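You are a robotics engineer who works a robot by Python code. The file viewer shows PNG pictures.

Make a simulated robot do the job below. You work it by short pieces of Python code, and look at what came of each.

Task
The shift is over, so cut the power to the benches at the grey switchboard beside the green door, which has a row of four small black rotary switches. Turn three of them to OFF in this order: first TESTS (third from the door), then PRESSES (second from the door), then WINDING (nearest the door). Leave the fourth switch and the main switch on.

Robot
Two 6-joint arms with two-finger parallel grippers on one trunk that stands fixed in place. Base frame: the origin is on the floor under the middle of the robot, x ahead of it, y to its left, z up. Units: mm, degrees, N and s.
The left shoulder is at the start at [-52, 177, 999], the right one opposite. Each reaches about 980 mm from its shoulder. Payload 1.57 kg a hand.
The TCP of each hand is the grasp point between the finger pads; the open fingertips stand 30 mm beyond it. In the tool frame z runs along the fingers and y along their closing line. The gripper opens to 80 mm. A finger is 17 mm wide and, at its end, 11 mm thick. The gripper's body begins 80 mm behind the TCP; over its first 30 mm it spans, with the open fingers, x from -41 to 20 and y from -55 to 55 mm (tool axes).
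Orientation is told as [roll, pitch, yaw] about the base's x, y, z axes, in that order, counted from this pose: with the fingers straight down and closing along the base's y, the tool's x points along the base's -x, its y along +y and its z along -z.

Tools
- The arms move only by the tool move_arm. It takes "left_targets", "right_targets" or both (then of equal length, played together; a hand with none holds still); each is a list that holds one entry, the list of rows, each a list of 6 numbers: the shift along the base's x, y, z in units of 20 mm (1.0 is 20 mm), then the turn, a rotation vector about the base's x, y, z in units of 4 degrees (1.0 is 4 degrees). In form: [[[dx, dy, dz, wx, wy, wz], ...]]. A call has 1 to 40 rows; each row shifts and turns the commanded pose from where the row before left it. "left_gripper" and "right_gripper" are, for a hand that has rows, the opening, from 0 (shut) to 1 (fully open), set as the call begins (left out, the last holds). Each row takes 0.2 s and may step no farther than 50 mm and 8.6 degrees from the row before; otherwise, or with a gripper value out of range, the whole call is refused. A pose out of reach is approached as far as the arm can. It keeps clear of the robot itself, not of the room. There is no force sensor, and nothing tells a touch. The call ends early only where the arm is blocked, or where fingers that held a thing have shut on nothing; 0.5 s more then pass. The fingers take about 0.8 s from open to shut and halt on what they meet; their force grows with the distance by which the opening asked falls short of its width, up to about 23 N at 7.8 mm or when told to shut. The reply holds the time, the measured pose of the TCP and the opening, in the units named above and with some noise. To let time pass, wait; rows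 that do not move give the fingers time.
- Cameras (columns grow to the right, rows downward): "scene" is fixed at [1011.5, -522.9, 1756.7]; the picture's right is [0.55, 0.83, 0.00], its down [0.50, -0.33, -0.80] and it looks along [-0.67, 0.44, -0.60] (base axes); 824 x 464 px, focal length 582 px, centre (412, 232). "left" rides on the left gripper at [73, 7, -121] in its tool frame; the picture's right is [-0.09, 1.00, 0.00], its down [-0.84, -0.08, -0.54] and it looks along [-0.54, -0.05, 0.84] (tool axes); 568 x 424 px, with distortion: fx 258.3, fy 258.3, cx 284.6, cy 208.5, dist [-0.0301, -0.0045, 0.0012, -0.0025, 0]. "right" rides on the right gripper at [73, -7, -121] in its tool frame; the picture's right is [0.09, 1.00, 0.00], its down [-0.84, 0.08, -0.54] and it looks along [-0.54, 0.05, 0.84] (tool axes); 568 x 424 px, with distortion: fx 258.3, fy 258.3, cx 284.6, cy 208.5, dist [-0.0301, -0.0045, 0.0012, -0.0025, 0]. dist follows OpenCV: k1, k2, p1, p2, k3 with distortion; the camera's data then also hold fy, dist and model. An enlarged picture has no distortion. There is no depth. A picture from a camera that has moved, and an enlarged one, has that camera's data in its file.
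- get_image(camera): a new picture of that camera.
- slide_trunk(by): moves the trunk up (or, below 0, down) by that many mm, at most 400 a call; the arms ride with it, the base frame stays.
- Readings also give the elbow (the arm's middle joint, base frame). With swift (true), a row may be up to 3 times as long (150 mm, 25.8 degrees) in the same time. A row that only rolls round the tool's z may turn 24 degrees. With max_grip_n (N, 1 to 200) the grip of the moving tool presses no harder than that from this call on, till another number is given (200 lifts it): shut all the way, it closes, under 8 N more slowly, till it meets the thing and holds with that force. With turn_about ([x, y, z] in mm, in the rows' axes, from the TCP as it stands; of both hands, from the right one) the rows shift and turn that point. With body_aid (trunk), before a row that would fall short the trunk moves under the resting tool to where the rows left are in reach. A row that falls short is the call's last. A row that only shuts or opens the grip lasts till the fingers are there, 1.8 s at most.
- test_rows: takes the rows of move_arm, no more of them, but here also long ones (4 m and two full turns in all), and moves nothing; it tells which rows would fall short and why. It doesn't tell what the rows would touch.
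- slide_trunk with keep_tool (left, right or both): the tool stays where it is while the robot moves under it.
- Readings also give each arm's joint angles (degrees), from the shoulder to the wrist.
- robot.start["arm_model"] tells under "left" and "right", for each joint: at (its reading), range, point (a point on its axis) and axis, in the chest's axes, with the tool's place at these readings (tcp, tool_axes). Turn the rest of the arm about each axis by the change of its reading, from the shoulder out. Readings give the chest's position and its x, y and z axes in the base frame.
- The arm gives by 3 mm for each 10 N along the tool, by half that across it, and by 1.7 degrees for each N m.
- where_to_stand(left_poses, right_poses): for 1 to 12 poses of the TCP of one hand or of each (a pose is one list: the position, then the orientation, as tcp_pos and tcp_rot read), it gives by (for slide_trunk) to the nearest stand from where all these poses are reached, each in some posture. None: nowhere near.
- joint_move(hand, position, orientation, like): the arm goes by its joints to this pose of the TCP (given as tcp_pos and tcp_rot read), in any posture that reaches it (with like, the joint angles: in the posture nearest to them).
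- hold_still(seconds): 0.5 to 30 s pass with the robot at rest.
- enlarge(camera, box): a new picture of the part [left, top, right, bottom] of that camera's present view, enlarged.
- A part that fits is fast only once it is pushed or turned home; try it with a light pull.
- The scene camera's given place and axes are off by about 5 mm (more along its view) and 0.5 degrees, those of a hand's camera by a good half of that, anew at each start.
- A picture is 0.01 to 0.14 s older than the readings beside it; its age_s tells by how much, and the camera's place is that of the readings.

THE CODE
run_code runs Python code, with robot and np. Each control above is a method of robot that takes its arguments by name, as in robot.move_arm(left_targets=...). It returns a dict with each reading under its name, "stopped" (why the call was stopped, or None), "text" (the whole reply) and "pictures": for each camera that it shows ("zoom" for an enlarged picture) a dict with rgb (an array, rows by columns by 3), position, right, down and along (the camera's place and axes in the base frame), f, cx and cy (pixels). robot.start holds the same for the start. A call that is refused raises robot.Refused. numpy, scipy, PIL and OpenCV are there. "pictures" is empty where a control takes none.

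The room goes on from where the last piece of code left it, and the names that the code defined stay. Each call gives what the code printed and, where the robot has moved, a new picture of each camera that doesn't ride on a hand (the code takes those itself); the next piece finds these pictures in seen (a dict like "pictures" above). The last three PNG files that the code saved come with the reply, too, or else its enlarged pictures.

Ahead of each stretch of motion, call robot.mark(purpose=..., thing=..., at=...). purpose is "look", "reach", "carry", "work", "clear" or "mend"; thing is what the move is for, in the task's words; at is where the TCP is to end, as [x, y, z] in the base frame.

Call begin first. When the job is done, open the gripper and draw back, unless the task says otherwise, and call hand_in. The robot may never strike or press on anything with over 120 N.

Request:
begin()

```text
The code runs in /workdir/runs/start0.
t: 0.0
left_tcp_pos: [348.7, 30.6, 1329.9]
left_tcp_rot: [-0.1, 0.1, 0.0]
left_opening: 79.8
left_joint angles: [-24.3, 13.9, 0.0, 32.4, -3.2, 82.8, 24.5]
left_elbow: [68.4, 140.6, 1320.0]
right_tcp_pos: [306.0, -278.3, 1329.5]
right_tcp_rot: [0.1, 0.0, 0.1]
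right_opening: 80.0
right_joint angles: [20.2, 0.7, 0.0, 37.4, 2.7, 82.6, -20.4]
right_elbow: [-2.9, -177.1, 1339.1]
trunk travel left (down, up): [-281.0, 47.0]
chest position: [-82.2, -0.8, 1003.9]
chest axes: [[0.9906, 0.0, -0.1365], [0.0, 1.0, 0.0], [0.1365, 0.0, 0.9906]]
at 0 s; pictures: scene
```

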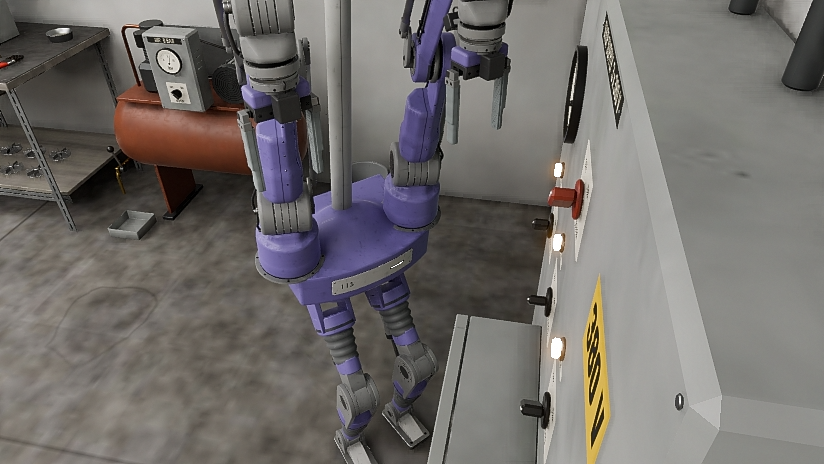

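```python
from PIL import Image
import json
print({k:v for k,v in robot.start.items() if k not in('pictures',)})
def save(p,n): Image.fromarray(p['rgb']).save(n)
P={}
for c in ['left','right']:
    r=robot.get_image(camera=c)
    p=r['pictures'][c]; P[c]=p
    save(p,c+'.png')
    print({k:v for k,v in p.items() if k!='rgb'})
r=robot.enlarge(camera='scene',box=[440,120,740,464])
p=r['pictures']['zoom'];save(p,'z.png');print({k:v for k,v in p.items() if k!='rgb'},p['rgb'].shape)
```

```text
{'stopped': None, 'text': 't: 0.0\nleft_tcp_pos: [348.7, 30.6, 1329.9]\nleft_tcp_rot: [-0.1, 0.1, 0.0]\nleft_opening: 79.8\nleft_joint angles: [-24.3, 13.9, 0.0, 32.4, -3.2, 82.8, 24.5]\nleft_elbow: [68.4, 140.6, 1320.0]\nright_tcp_pos: [306.0, -278.3, 1329.5]\nright_tcp_rot: [0.1, 0.0, 0.1]\nright_opening: 80.0\nright_joint angles: [20.2, 0.7, 0.0, 37.4, 2.7, 82.6, -20.4]\nright_elbow: [-2.9, -177.1, 1339.1]\ntrunk travel left (down, up): [-281.0, 47.0]\nchest position: [-82.2, -0.8, 1003.9]\nchest axes: [[0.9906, 0.0, -0.1365], [0.0, 1.0, 0.0], [0.1365, 0.0, 0.9906]]', 't': 0.0, 'left_tcp_pos': [348.7, 30.6, 1329.9], 'left_tcp_rot': [-0.1, 0.1, 0.0], 'left_opening': 79.8, 'left_joint angles': [-24.3, 13.9, 0.0, 32.4, -3.2, 82.8, 24.5], 'left_elbow': [68.4, 140.6, 1320.0], 'right_tcp_pos': [306.0, -278.3, 1329.5], 'right_tcp_rot': [0.1, 0.0, 0.1], 'right_opening': 80.0, 'right_joint angles': [20.2, 0.7, 0.0, 37.4, 2.7, 82.6, -20.4], 'right_elbow': [-2.9, -177.1, 1339.1], 'trunk travel left (down, up)': [-281.0, 47.0], 'chest position': [-82.2, -0.8, 1003.9], 'chest axes': [[0.9906, 0.0, -0.1365], [0.0, 1.0, 0.0], [0.1365, 0.0, 0.9906]], 'arm_model': {'left': {'at': [-24.31, 13.92, 0.0, 32.44, -3.25, 82.85, 24.51], 'range': [[-129.0, 129.0], [-52.0, 84.0], [0.0, 0.0], [28.0, 167.0], [-164.0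, 164.0], [-115.0, 115.0], [-172.0, 172.0]], 'point': [[30.0, 176.6, -161.9], [30.0, 176.6, 0.0], [52.6, 166.4, 99.9], [105.2, 142.6, 333.1], [260.1, 72.6, 600.5], [351.3, 31.4, 600.5], [360.1, 31.4, 536.1]], 'axis': [[0.0, 0.0, 1.0], [0.0, 0.0, 0.0], [0.0, 0.0, 0.0], [0.0, 0.0, 0.0], [-0.9113, 0.4117, 0.0], [0.411, 0.9099, 0.0567], [-0.1366, 0.0, 0.9906]], 'slides': [False, False, False, False, False, False, False], 'tcp': [381.3, 31.4, 382.5], 'tool_axes': [[-0.9906, 0.0, -0.1366], [0.0, 1.0, 0.0], [0.1366, 0.0, -0.9906]]}, 'right': {'at': [20.18, 0.7, 0.0, 37.44, 2.72, 82.62, -20.35], 'range': [[-129.0, 129.0], [-52.0, 84.0], [0.0, 0.0], [28.0, 167.0], [-164.0, 164.0], [-115.0, 115.0], [-172.0, 172.0]], 'point': [[30.0, -176.6, -161.9], [30.0, -176.6, 0.0], [31.2, -177.0, 103.0], [34.0, -178.0, 343.2], [214.7, -244.4, 594.7], [308.6, -278.9, 594.7], [317.5, -278.9, 530.3]], 'axis': [[0.0, 0.0, -1.0], [0.0, 0.0, 0.0], [0.0, 0.0, 0.0], [0.0, 0.0, 0.0], [0.9386, -0.3449, 0.0], [0.3445, 0.9376, 0.0475], [0.1367, 0.0, -0.9906]], 'slides': [False, False, False, False, False, False, False], 'tcp': [338.7, -278.9, 376.8], 'tool_axes': [[-0.9906, 0.0, -0.1367], [0.0, 1.0, 0.0], [0.1367, 0.0, -0.9906]]}}}
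{'position': array([ 275.8,   38.6, 1451.7]), 'right': array([9.320e-02, 9.956e-01, 5.000e-04]), 'down': array([ 0.8368, -0.0787,  0.5419]), 'along': array([ 0.5396, -0.0501, -0.8404]), 'f': 258.3, 'cx': 284.6, 'cy': 208.5, 'fy': 258.3, 'dist': array([-0.0301, -0.0045,  0.0012, -0.0025,  0.    ]), 'model': 'radial', 'age_s': 0.046}
{'position': array([ 233. , -285.5, 1451.3]), 'right': array([-9.260e-02,  9.958e-01,  5.000e-04]), 'down': array([0.8368, 0.0775, 0.542 ]), 'along': array([ 0.5396,  0.0506, -0.8404]), 'f': 258.3, 'cx': 284.6, 'cy': 208.5, 'fy': 258.3, 'dist': array([-0.0301, -0.0045,  0.0012, -0.0025,  0.    ]), 'model': 'radial', 'age_s': 0.041}
{'position': array([1011.5, -522.9, 1756.7]), 'right': array([0.551 , 0.8345, 0.    ]), 'down': array([ 0.5001, -0.3302, -0.8005]), 'along': array([-0.6681,  0.441 , -0.5993]), 'f': 785.5, 'cx': 268.3, 'cy': 151.1, 'age_s': 0.048} (464, 824, 3)
at 0 s; pictures: left.png, right.png, z.png
```

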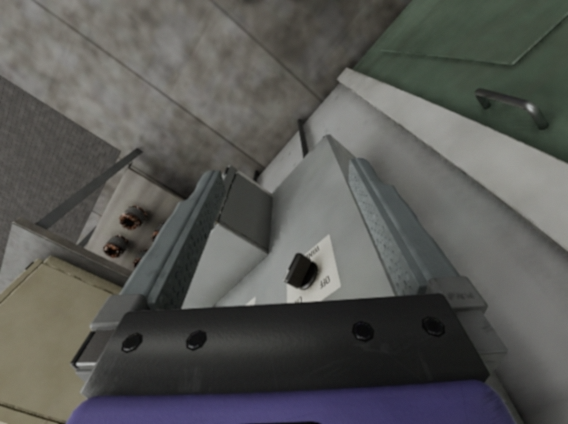

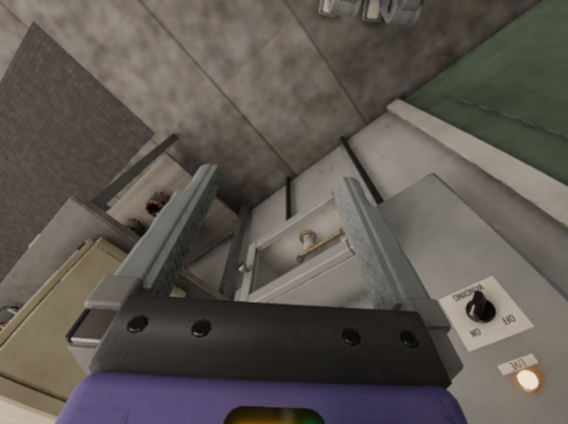

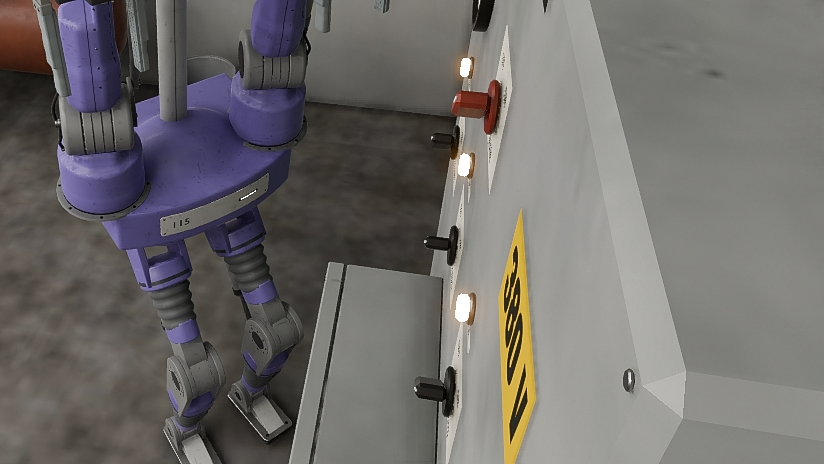

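```python
import cv2
def zoom(cam,box,name,rot=False):
    r=robot.enlarge(camera=cam,box=box);p=r['pictures']['zoom']
    im=p['rgb'][::-1,::-1] if rot else p['rgb']
    Image.fromarray(np.ascontiguousarray(im)).save(name)
    print(name,{k:(np.round(v,4).tolist() if hasattr(v,'shape') else v) for k,v in p.items() if k!='rgb'},p['rgb'].shape)
    return p
zl=zoom('left',[230,200,380,312],'zl.png')
zr=zoom('right',[400,260,568,410],'zr.png')
zs=zoom('scene',[480,140,640,270],'zs.png')
```

```text
zl.png {'position': [275.8, 38.6, 1451.7], 'right': [0.0932, 0.9956, 0.0005], 'down': [0.8368, -0.0787, 0.5419], 'along': [0.5396, -0.0501, -0.8404], 'f': 961.8, 'cx': 205.9, 'cy': 32.0, 'age_s': 0.046} (421, 568, 3)
zr.png {'position': [233.0, -285.5, 1451.3], 'right': [-0.0926, 0.9958, 0.0005], 'down': [0.8368, 0.0775, 0.542], 'along': [0.5396, 0.0506, -0.8404], 'f': 642.2, 'cx': -237.0, 'cy': -129.2, 'age_s': 0.041} (421, 568, 3)
zs.png {'position': [1011.5, -522.9, 1756.7], 'right': [0.551, 0.8345, 0.0], 'down': [0.5001, -0.3302, -0.8005], 'along': [-0.6681, 0.441, -0.5993], 'f': 2078.6, 'cx': -116.2, 'cy': 328.4, 'age_s': 0.048} (464, 824, 3)
at 0 s; pictures: zl.png, zr.png, zs.png
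```

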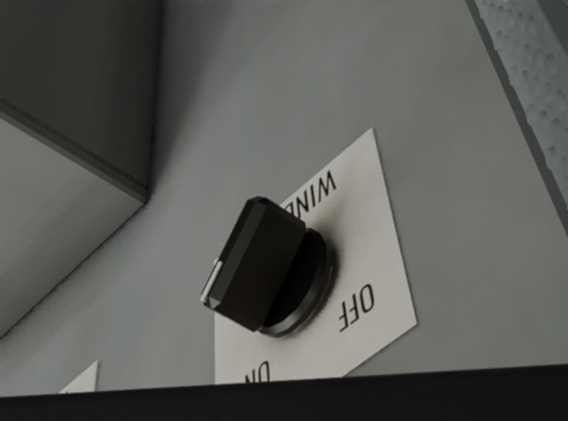

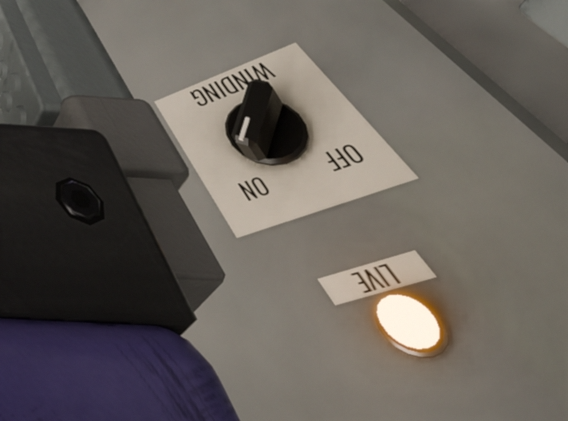

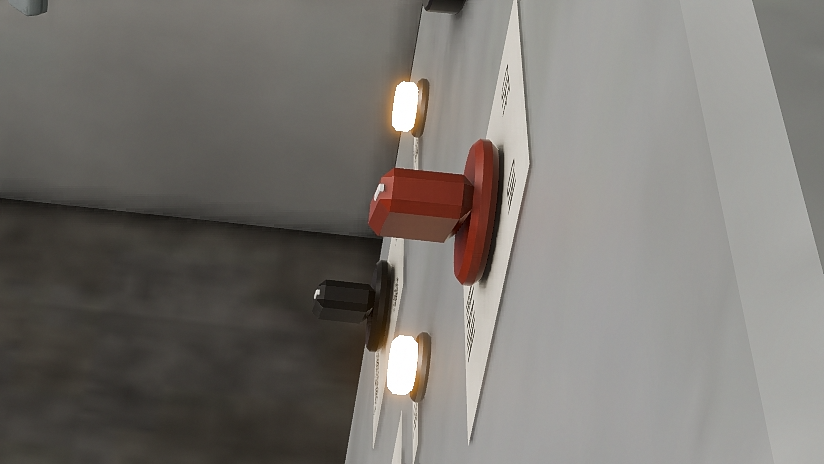

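```python
def ray(p,u,v):
    if 'dist' in p:
        K=np.array([[p['f'],0,p['cx']],[0,p.get('fy',p['f']),p['cy']],[0,0,1]])
        x,y=cv2.undistortPoints(np.array([[[u,v]]],float),K,np.array(p['dist']))[0,0]
    else:
        x=(u-p['cx'])/p['f'];y=(v-p['cy'])/p['f']
    d=x*np.array(p['right'])+y*np.array(p['down'])+np.array(p['along'])
    return np.array(p['position'],float),d/np.linalg.norm(d)
def tri(*rs):
    A=np.zeros((3,3));b=np.zeros(3)
    for o,d in rs:
        M=np.eye(3)-np.outer(d,d);A+=M;b+=M@o
    X=np.linalg.solve(A,b)
    return X,[round(float(np.linalg.norm(np.cross(X-o,d))),1) for o,d in rs]
def proj(p,X):
    d=np.array(X)-p['position'];z=d@p['along']
    return np.array([p['cx']+p['f']*(d@p['right'])/z,p['cy']+p['f']*(d@p['down'])/z])
np.set_printoptions(precision=2,suppress=True)
BL=tri(ray(zl,373,127),ray(zr,323,42));TL=tri(ray(zl,417,323),ray(zr,418,178))
print(BL,TL)
print('mark top',tri(ray(zl,204,299),ray(zr,242,139),ray(zs,318,290)))
print('mark bot',tri(ray(zl,219,262),ray(zr,247,118),ray(zs,316,298)))
print('lamp',tri(ray(zr,408,321),ray(zs,400,106)))
zs2=zoom('scene',[490,260,620,340],'zs2.png')
zs3=zoom('scene',[480,370,620,464],'zs3.png')
zs4=zoom('scene',[500,190,620,260],'zs4.png')
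```

```text
(array([ 496.08,   78.08, 1181.69]), [0.9, 0.9]) (array([ 511.96,   80.22, 1257.59]), [1.8, 1.8])
mark top (array([ 520.67,   14.6 , 1237.93]), [3.9, 9.0, 9.7])
mark bot (array([ 514.69,   20.45, 1228.15]), [4.1, 8.7, 9.5])
lamp (array([ 529.86,   37.52, 1325.53]), [8.2, 8.2])
zs2.png {'position': [1011.5, -522.9, 1756.7], 'right': [0.551, 0.8345, 0.0], 'down': [0.5001, -0.3302, -0.8005], 'along': [-0.6681, 0.441, -0.5993], 'f': 3377.7, 'cx': -417.4, 'cy': -162.4, 'age_s': 0.048} (464, 824, 3)
zs3.png {'position': [1011.5, -522.9, 1756.7], 'right': [0.551, 0.8345, 0.0], 'down': [0.5001, -0.3302, -0.8005], 'along': [-0.6681, 0.441, -0.5993], 'f': 2874.6, 'cx': -269.2, 'cy': -681.2, 'age_s': 0.048} (464, 824, 3)
zs4.png {'position': [1011.5, -522.9, 1756.7], 'right': [0.551, 0.8345, 0.0], 'down': [0.5001, -0.3302, -0.8005], 'along': [-0.6681, 0.441, -0.5993], 'f': 3860.2, 'cx': -569.0, 'cy': 278.4, 'age_s': 0.048} (464, 824, 3)
at 0 s; pictures: zs2.png, zs3.png, zs4.png
```

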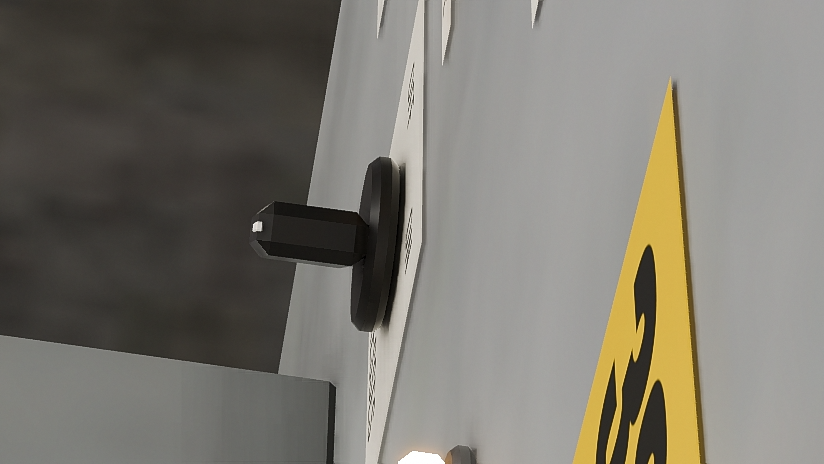

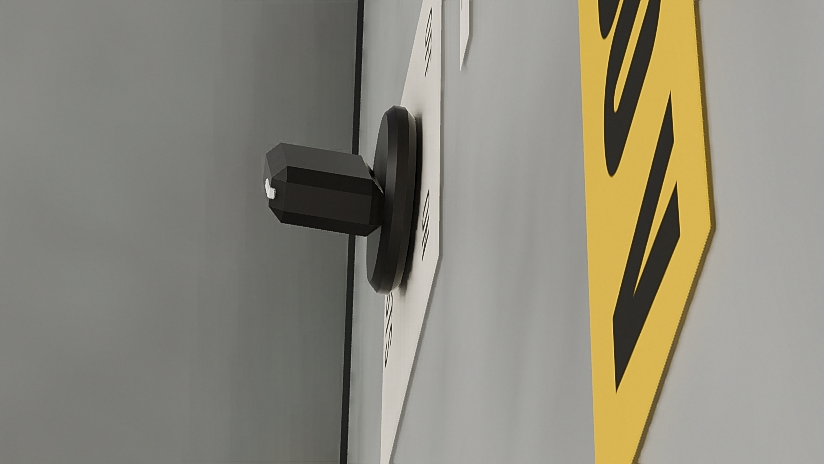

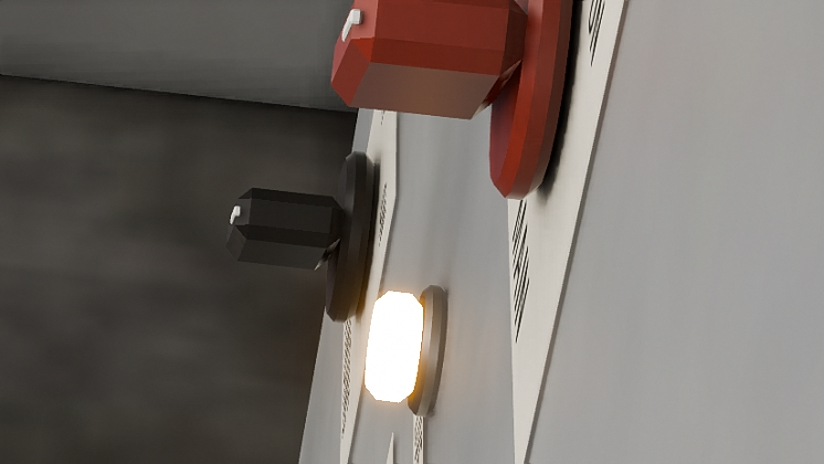

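```python
def grid(p,name,box=None,s=2,step=20):
    im=p['rgb'] if isinstance(p,dict) else p
    if box is None: box=[0,0,im.shape[1],im.shape[0]]
    l,t,r_,b=box
    c=cv2.resize(np.ascontiguousarray(im[t:b,l:r_]),None,fx=s,fy=s,interpolation=cv2.INTER_CUBIC)
    o=c.copy()
    for x in range((l//step+1)*step,r_,step):
        X=int((x-l+.5)*s);cv2.line(o,(X,0),(X,o.shape[0]),(0,255,255),1)
    for y in range((t//step+1)*step,b,step):
        Y=int((y-t+.5)*s);cv2.line(o,(0,Y),(o.shape[1],Y),(0,255,255),1)
    c=cv2.addWeighted(c,.78,o,.22,0)
    for x in range((l//step+1)*step,r_,step):
        cv2.putText(c,str(x),(int((x-l)*s)-10,10),0,.35,(255,255,0),1)
    for y in range((t//step+1)*step,b,step):
        cv2.putText(c,str(y),(0,int((y-t)*s)+4),0,.35,(255,255,0),1)
    Image.fromarray(c).save(name)
for z,th in((zr,150),(zl,125)):
    g=cv2.GaussianBlur(z['rgb'][...,0],(3,3),0)
    cs,_=cv2.findContours((g>th).astype(np.uint8),cv2.RETR_EXTERNAL,cv2.CHAIN_APPROX_NONE)
    for c in cs:
        if cv2.contourArea(c)>1500: print(cv2.approxPolyDP(c,4,True).reshape(-1,2).tolist())
grid(zr,'g1.png',[130,20,470,380],3);grid(zl,'g2.png',[160,100,450,400],3)
```

```text
[[318, 278], [334, 304], [384, 292], [375, 301], [373, 314], [399, 349], [421, 355], [439, 341], [437, 318], [422, 301], [403, 292], [385, 292], [435, 276], [415, 251]]
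[[295, 43], [154, 101], [237, 237], [417, 177]]
[[372, 128], [280, 203], [285, 207], [292, 201], [297, 215], [295, 198], [304, 202], [305, 189], [309, 211], [301, 206], [307, 226], [334, 210], [340, 212], [345, 257], [330, 302], [307, 330], [284, 341], [253, 333], [214, 312], [215, 383], [243, 382], [246, 374], [251, 381], [253, 369], [257, 381], [264, 360], [269, 362], [270, 380], [341, 376], [415, 324]]
at 0 s; pictures: g1.png, g2.png
```

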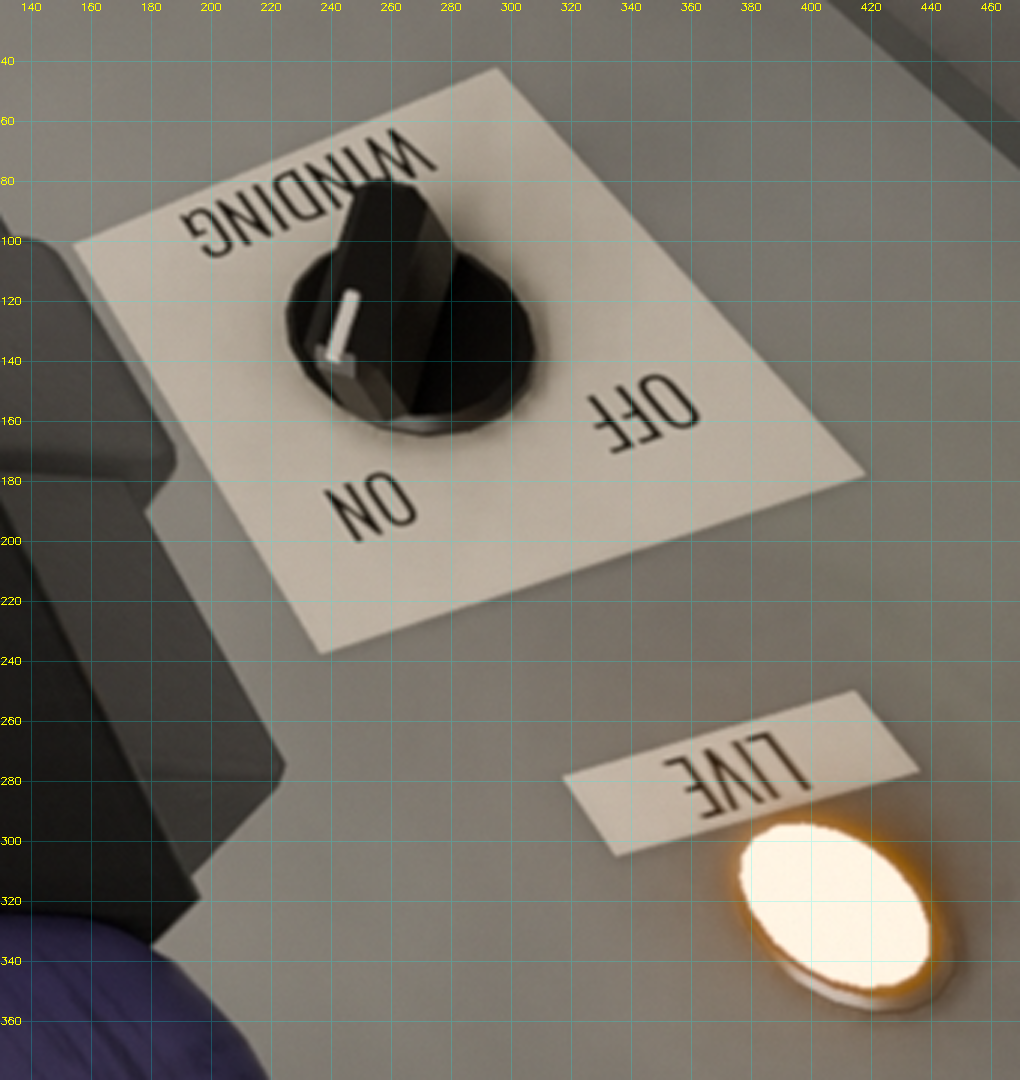

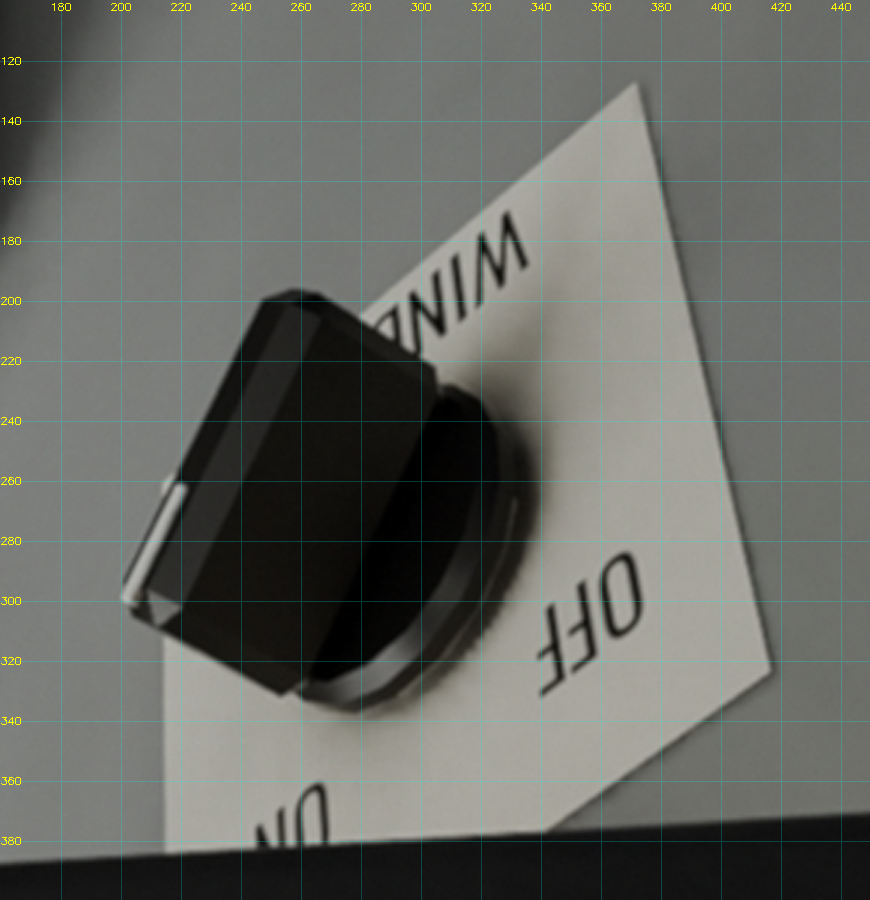

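```python
BL=tri(ray(zl,372,127),ray(zr,295.5,42));TL=tri(ray(zl,416.5,323.5),ray(zr,418,177.5))
print(BL,TL)
def hdir(p,a,b):
    n=np.cross(ray(p,*a)[1],ray(p,*b)[1]);d=np.cross(n,[0,0,1]);d/=np.linalg.norm(d)
    if d[0]<0:d=-d
    return np.degrees(np.arctan2(d[1],d[0]))
print(hdir(zr,(295.5,42),(153.7,101)),hdir(zr,(418,177.5),(236.5,237.5)),hdir(zl,(372,127),(280,203.5)),hdir(zl,(416.5,323.5),(342,376)))
S=robot.start['pictures']['scene']
print('scene row',hdir(S,proj(S,np.add(*[ray(zs4,236,212)[0],1000*ray(zs4,236,212)[1]])),proj(S,np.add(*[ray(zs3,270,188)[0],1000*ray(zs3,270,188)[1]]))))
print('mark top',tri(ray(zl,202.5,299),ray(zr,240.5,139)))
print('mark bot',tri(ray(zl,218,260),ray(zr,247,117)))
grid(zs4,'g1.png',[200,100,480,464],3);grid(zs2,'g2.png',[230,0,480,464],2);grid(zs3,'g3.png',[230,0,480,464],2)
```

```text
(array([ 510.2 ,   79.84, 1166.71]), [2.5, 2.5]) (array([ 511.77,   80.05, 1257.67]), [1.6, 1.6])
-45.45786570869565 -45.08718572952086 -45.81659255617519 -45.42631455152107
scene row -45.0309199114462
mark top (array([ 529.69,   13.7 , 1227.08]), [1.8, 1.8])
mark bot (array([ 521.84,   19.77, 1217.64]), [2.1, 2.1])
at 0 s; pictures: g1.png, g2.png, g3.png
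```

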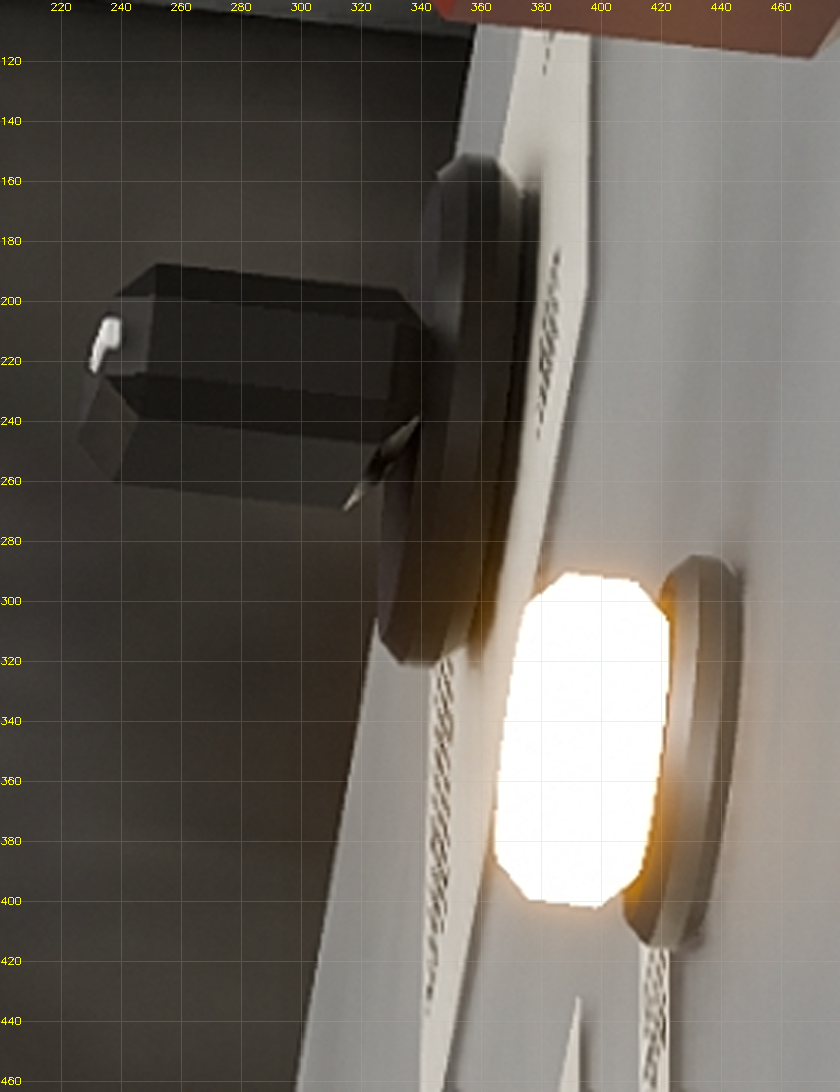

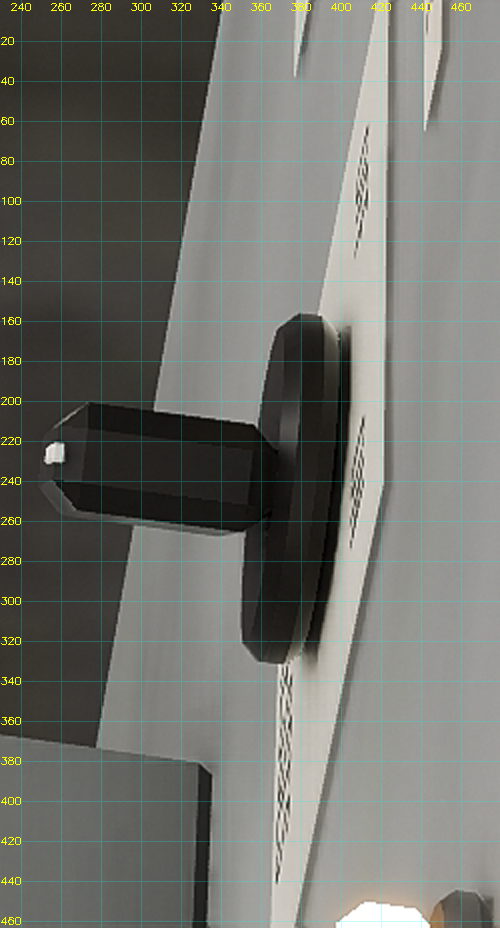

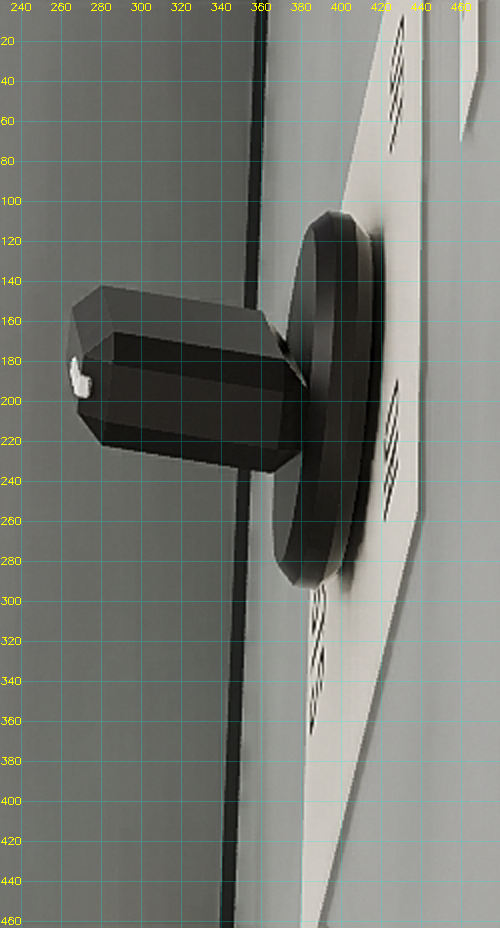

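```python
a=np.radians(-45.4)
U=np.array([np.cos(a),np.sin(a),0]);Z=np.array([0,0,1.]);N=np.cross(Z,U) # N into the panel
print(U,N)
O=(BL[0]+TL[0])/2;O[2]=0
def onplane(p,u,v,d=0):
    o,r=ray(p,u,v);t=((O-d*N-o)@N)/(r@N);return o+t*r
def pc(X): X=np.array(X)-O;return np.array([X@U,-X@N,X[2]])
def W(u,d,z): return O+u*U-d*N+z*Z
def rect(p,u0,u1,z0,z1,d=0,s=5):
    uu,zz=np.meshgrid(np.arange(u0,u1,1/s),np.arange(z1,z0,-1/s))
    X=O-d*N+uu[...,None]*U+zz[...,None]*Z-p['position']
    z=X@p['along'];x=X@p['right']/z;y=X@p['down']/z
    if 'dist' in p:
        k1,k2,p1,p2,k3=p['dist'];r2=x*x+y*y;f=1+k1*r2+k2*r2*r2
        x,y=x*f+2*p1*x*y+p2*(r2+2*x*x),y*f+p1*(r2+2*y*y)+2*p2*x*y
    im=cv2.remap(p['rgb'],(p['cx']+p['f']*x).astype('f4'),(p['cy']+p['f']*y).astype('f4'),cv2.INTER_CUBIC)
    o=im.copy()
    st=10 if s>=3 else 50
    for u in range(int(np.ceil(u0/st))*st,int(u1),st):
        cv2.line(o,(int((u-u0)*s),0),(int((u-u0)*s),o.shape[0]),(0,255,255),1)
    for zq in range(int(np.ceil(z0/st))*st,int(z1),st):
        cv2.line(o,(0,int((z1-zq)*s)),(o.shape[1],int((z1-zq)*s)),(0,255,255),1)
    im=cv2.addWeighted(im,.85,o,.15,0)
    for u in range(int(np.ceil(u0/st))*st,int(u1),st): cv2.putText(im,str(u),(int((u-u0)*s)-8,10),0,.35,(255,255,0),1)
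    for zq in range(int(np.ceil(z0/st))*st,int(z1),st): cv2.putText(im,str(zq),(0,int((z1-zq)*s)+4),0,.35,(255,255,0),1)
    return im
for q in [(295.5,42),(418,177.5),(236.5,237.5),(153.7,101),(344,158),(253,189)]: print(pc(onplane(zr,*q)))
print(pc([529.69,13.7,1227.08]),pc([521.84,19.77,1217.64]))
Image.fromarray(np.hstack([rect(zr,-10,110,1150,1280),rect(zl,-10,110,1150,1280)])).save('g1.png')
Image.fromarray(np.hstack([rect(zr,-10,110,1150,1280,34),rect(zl,-10,110,1150,1280,34)])).save('g2.png')
def atz(p,u,v,z):
    o,r=ray(p,u,v);return o+r*(z-o[2])/r[2]
for p,q in((zs4,(237,211)),(zs2,(258,226)),(zs3,(272,194))): print('mark top',pc(atz(p,*q,1227)))
for p,q in((zs4,(349,236)),(zs2,(374,243)),(zs3,(391,199))): print('disc',pc(atz(p,*q,1212)))
print('box',[pc(onplane(S,*q)) for q in[(542,324)]], pc(onplane(zl,147,203)), pc(tri(ray(zl,147,203),ray(zs2,333,383))[0]))
print('left',pc(robot.start['left_tcp_pos']),'right',pc(robot.start['right_tcp_pos']), 'shoulders',pc([-52,177,999]),pc([-52,-177,999]))
```

```text
[ 0.7  -0.71  0.  ] [ 0.71  0.7  -0.  ]
[   1.17   -0.   1168.58]
[   1.48   -0.   1259.39]
[  92.52   -0.   1259.6 ]
[  92.5     0.   1168.53]
[  22.75   -0.   1239.68]
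[  70.96   -0.   1239.28]
[  60.3    33.2  1227.08] [  50.46   34.52 1217.64]
mark top [  23.55   34.3  1227.  ]
mark top [ 200.56   33.32 1227.  ]
mark top [ 376.25   31.76 1227.  ]
disc [   6.9     6.75 1212.  ]
disc [ 184.32    5.76 1212.  ]
disc [ 360.6     4.56 1212.  ]
box [array([  95.35,    0.  , 1081.63])] [ 144.72   -0.   1084.6 ] [ 127.81    7.29 1106.82]
left [ -78.82  150.2  1329.9 ] right [ 111.15  397.5  1329.5 ] shoulders [-464.41  332.71  999.  ] [-212.35  581.28  999.  ]
at 0 s; pictures: g1.png, g2.png
```

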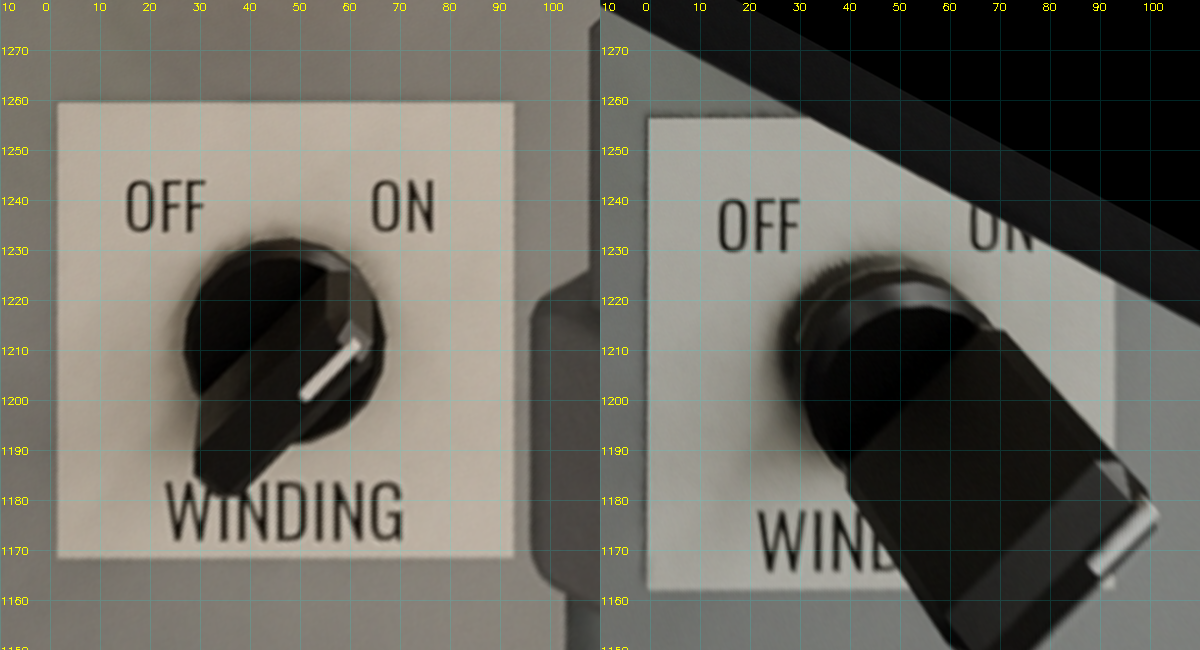

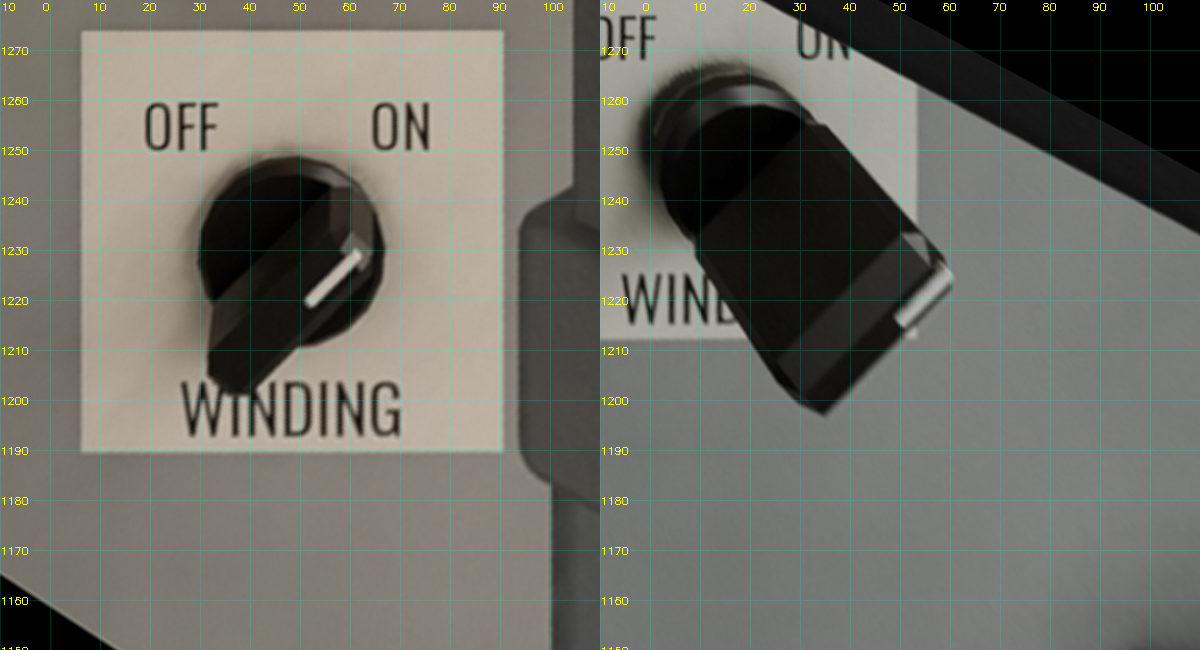

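```python
from scipy.spatial.transform import Rotation as Rot
R0=np.diag([-1.,1,-1])
def rpy2R(r): return Rot.from_euler('xyz',r,degrees=True).as_matrix()@R0
def R2rpy(R): return Rot.from_matrix(R@R0.T).as_euler('xyz',degrees=True)
def Rtool(th):
    # th: knob pointer angle, clockwise from up as seen facing the panel; camera (tool x) opposite to the pointer
    t=np.radians(th);x=-(np.sin(t)*U+np.cos(t)*Z);return np.column_stack([x,np.cross(N,x),N])
def rows(p0,Ra,p1,Rb,n=None,mm=35,deg=7,ease=False):
    d=np.array(p1)-p0;w=Rot.from_matrix(Rb@Ra.T).as_rotvec(degrees=True)
    if n is None:n=max(1,int(np.ceil(max(np.linalg.norm(d)/mm,np.linalg.norm(w)/deg))))
    k=np.ones(n)
    if ease and n>=4:k[0]=k[-1]=.5
    k/=k.sum()
    return [list(map(float,np.r_[d*f/20,w*f/4])) for f in k]
p0=np.array(robot.start['right_tcp_pos']);Rs=rpy2R(robot.start['right_tcp_rot'])
rr=rows(p0,Rs,W(390,120,1213),Rtool(45),n=8)
cur=(W(390,120,1213),Rtool(45))
for u in (390,218,46):
    for q in [(W(u,90,1213),Rtool(45)),(W(u,40,1213),Rtool(45)),(W(u,40,1213),Rtool(-50)),(W(u,90,1213),Rtool(-45))]:
        rr+=rows(*cur,*q,n=1);cur=q
print(robot.test_rows(right_targets=[rr])['text'])
print(robot.where_to_stand(right_poses=[list(map(float,np.r_[W(u,40,1213),R2rpy(Rtool(t))])) for u in(400,218,46) for t in (45,-50)])['text'])
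print(Rot.from_matrix(Rtool(45)@Rs.T).as_rotvec(degrees=True))
print('box',[pc(atz(S,*q,1070)) for q in[(542,324),(457,314),(428,463)]])
zh=zoom('scene',[200,0,540,200],'zh.png')
zb=zoom('right',[300,150,568,350],'zb.png',rot=True)
```

```text
every row is in reach
by: None
[ 63.38 -63.8   -0.45]
box [array([  83.55,   -1.15, 1070.  ]), array([  89.56,  137.29, 1070.  ]), array([ 364.02,  134.25, 1070.  ])]
zh.png {'position': [1011.5, -522.9, 1756.7], 'right': [0.551, 0.8345, 0.0], 'down': [0.5001, -0.3302, -0.8005], 'along': [-0.6681, 0.441, -0.5993], 'f': 1351.1, 'cx': 509.4, 'cy': 538.2, 'age_s': 0.048} (464, 824, 3)
zb.png {'position': [233.0, -285.5, 1451.3], 'right': [-0.0926, 0.9958, 0.0005], 'down': [0.8368, 0.0775, 0.542], 'along': [0.5396, 0.0506, -0.8404], 'f': 504.3, 'cx': -30.3, 'cy': 123.5, 'age_s': 0.041} (421, 568, 3)
at 0 s; pictures: scene, zh.png, zb.png
```

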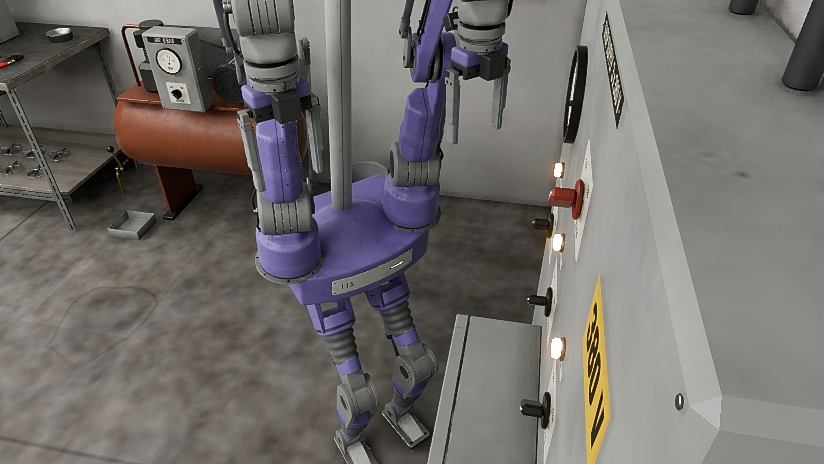

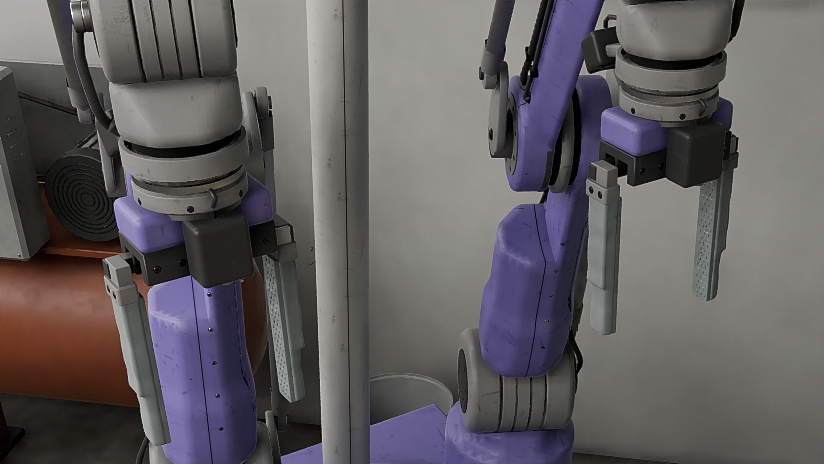

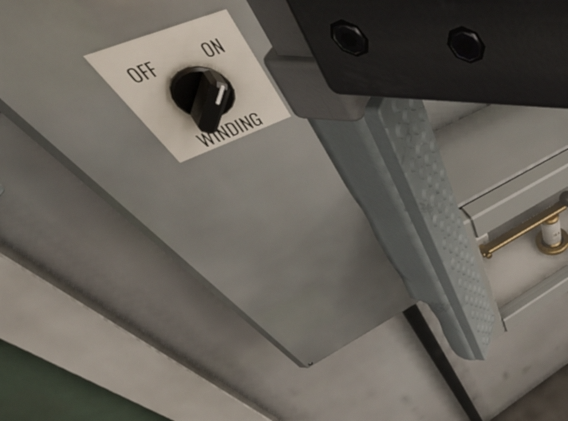

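```python
for u in (380,390,400,420,450):
    rr=rows(p0,Rs,W(u,120,1213),Rtool(45),n=8);cur=(W(u,120,1213),Rtool(45))
    for q in [(W(u,40,1213),Rtool(45)),(W(u,40,1213),Rtool(-50)),(W(u,90,1213),Rtool(-45))]:
        rr+=rows(*cur,*q,n=1);cur=q
    print(u,robot.test_rows(right_targets=[rr])['text'])
for u in (390,218,46):
  for t in (45,-50):
    print(u,t,robot.where_to_stand(right_poses=[list(map(float,np.r_[W(u,40,1213),R2rpy(Rtool(t))]))])['text'])
# scene camera check on the fingertips
for h in ('left','right'):
    t=np.array(robot.start[h+'_tcp_pos'])
    for s in(-1,1): print(h,s,proj(zh,t+[0,s*45.5,-30]))
grid(zh,'g1.png',[100,250,760,464],2)
```

```text
380 every row is in reach
390 every row is in reach
400 every row is in reach
420 every row is in reach
450 right hand would fall short: row 9, 10 (row 9: the arm is stretched; short by 31.0 mm and 0.0 degrees; another posture of the arm reaches the last pose; with body_aid the robot looks for a place from which the rows are in reach)
390 45 by: 0.0
390 -50 by: 0.0
218 45 by: 0.0
218 -50 by: 0.0
46 45 by: 0.0
46 -50 by: 0.0
left -1 [593.75 346.38]
left 1 [694.92 312.84]
right -1 [148.44 452.94]
right 1 [282.52 410.37]
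at 0 s; pictures: scene, g1.png
```

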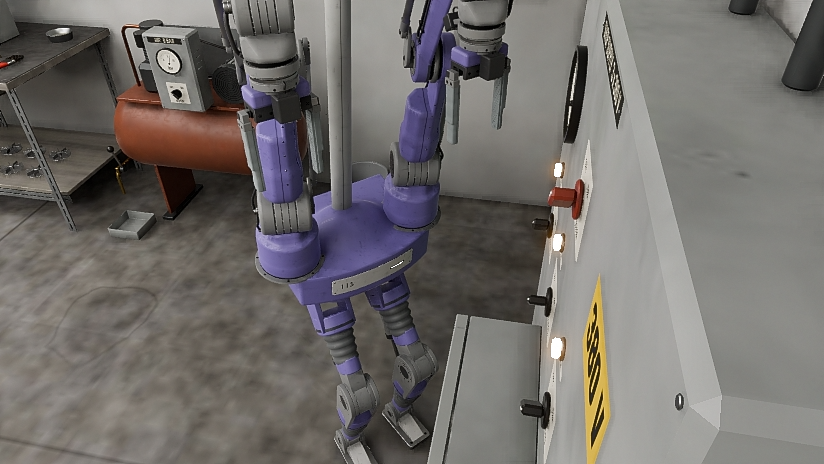

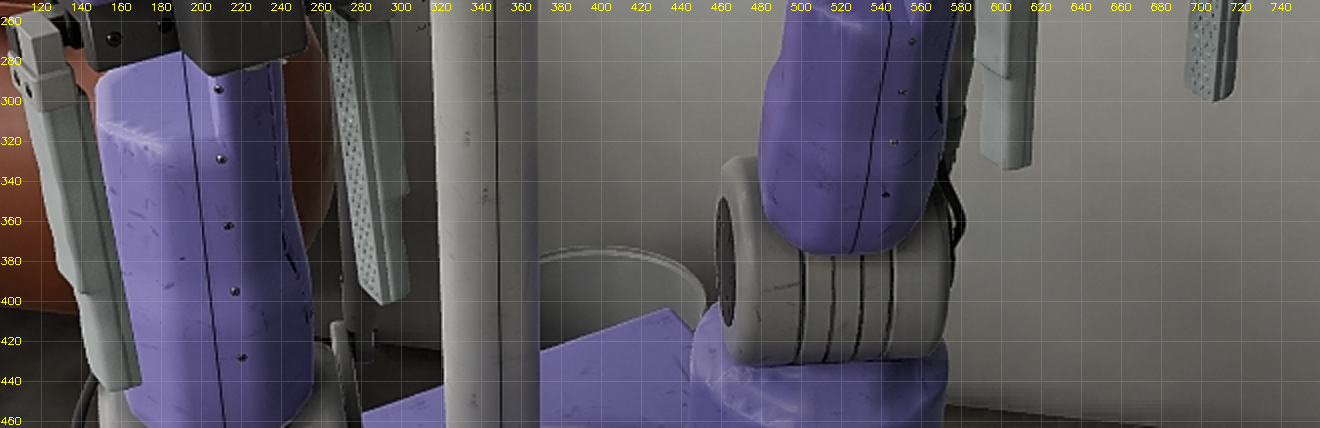

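```python
def show(r):
    print('stopped',r['stopped'],'t',r['t'],'pc',pc(r['right_tcp_pos']),'open',r['right_opening'],'joints',r['right_joint angles'])
    R=rpy2R(r['right_tcp_rot']);x=-R[:,0]
    print(' roll',round(np.degrees(np.arctan2(x@U,x@Z)),2),'tilt',np.degrees([R[:,2]@U,R[:,2]@Z]),'left',pc(r['left_tcp_pos']),'chest',r['chest position'])
tgt=(W(387,110,1215),Rtool(45))
robot.mark(purpose='reach',thing='TESTS switch',at=W(387,42,1215).tolist())
r=robot.move_arm(right_targets=[rows(p0,Rs,*tgt,n=14,ease=True)],right_gripper=0.5);cmd=tgt
show(r)
A1=robot.get_image(camera='right')['pictures']['right'];save(A1,'a.png')
Image.fromarray(rect(A1,150,650,1100,1500,s=2)).save('g1.png')
```

```text
stopped None t 3.3 pc [ 386.41  111.53 1214.8 ] open 40.0 joints [24.0, 35.8, 0.0, 86.8, 96.0, 69.0, -52.5]
 roll 45.1 tilt [ 0. -0.] left [ -78.82  150.2  1329.9 ] chest [-82.2, -0.8, 1003.9]
at 3 s; pictures: scene, a.png, g1.png
```

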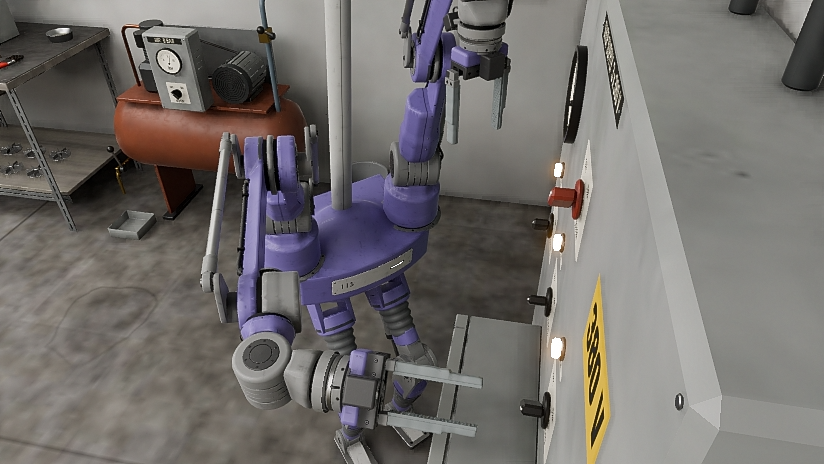

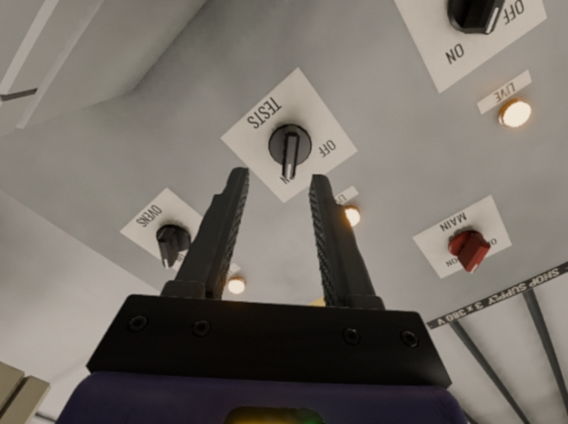

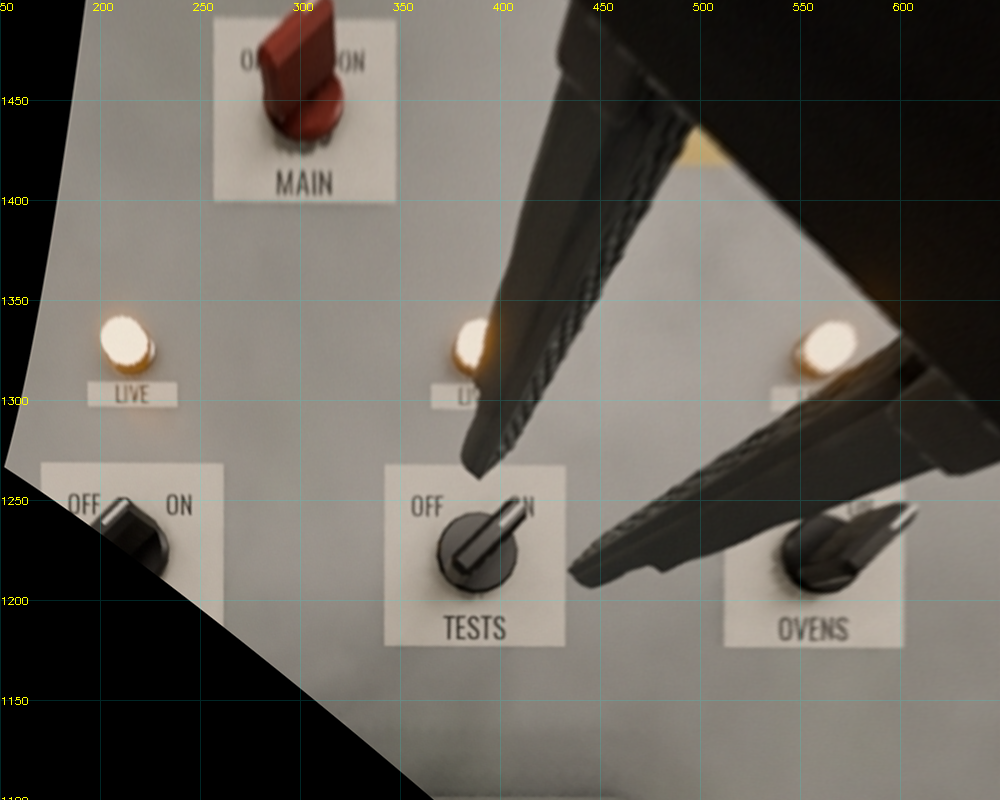

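```python
r1=r
za=zoom('right',[190,60,390,210],'za.png')
zs5=zoom('scene',[440,360,600,455],'zs5.png')
zo=zoom('right',[100,170,240,275],'zo.png')
zp=zoom('right',[380,0,568,140],'zp.png')
zm=zoom('right',[395,185,535,290],'zm.png')
grid(za,'g1.png',None,2);grid(zs5,'g2.png',[0,0,700,464],2);grid(zp,'g3.png',None,2)
```

```text
za.png {'position': [584.9, -325.3, 1158.9], 'right': [-0.5396, 0.5467, 0.6403], 'down': [-0.0083, -0.7639, 0.6453], 'along': [0.8419, 0.3429, 0.4168], 'f': 710.1, 'cx': 267.1, 'cy': 417.1, 'age_s': 0.017} (421, 568, 3)
zs5.png {'position': [1011.5, -522.9, 1756.7], 'right': [0.551, 0.8345, 0.0], 'down': [0.5001, -0.3302, -0.8005], 'along': [-0.6681, 0.441, -0.5993], 'f': 2844.3, 'cx': -115.5, 'cy': -625.2, 'age_s': 0.024} (464, 824, 3)
zo.png {'position': [584.9, -325.3, 1158.9], 'right': [-0.5396, 0.5467, 0.6403], 'down': [-0.0083, -0.7639, 0.6453], 'along': [0.8419, 0.3429, 0.4168], 'f': 1020.0, 'cx': 741.2, 'cy': 155.1, 'age_s': 0.017} (421, 568, 3)
zp.png {'position': [584.9, -325.3, 1158.9], 'right': [-0.5396, 0.5467, 0.6403], 'down': [-0.0083, -0.7639, 0.6453], 'along': [0.8419, 0.3429, 0.4168], 'f': 663.4, 'cx': -247.6, 'cy': 598.8, 'age_s': 0.017} (421, 568, 3)
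zm.png {'position': [584.9, -325.3, 1158.9], 'right': [-0.5396, 0.5467, 0.6403], 'down': [-0.0083, -0.7639, 0.6453], 'along': [0.8419, 0.3429, 0.4168], 'f': 969.0, 'cx': -418.4, 'cy': 97.8, 'age_s': 0.017} (421, 568, 3)
at 3 s; pictures: g1.png, g2.png, g3.png
```

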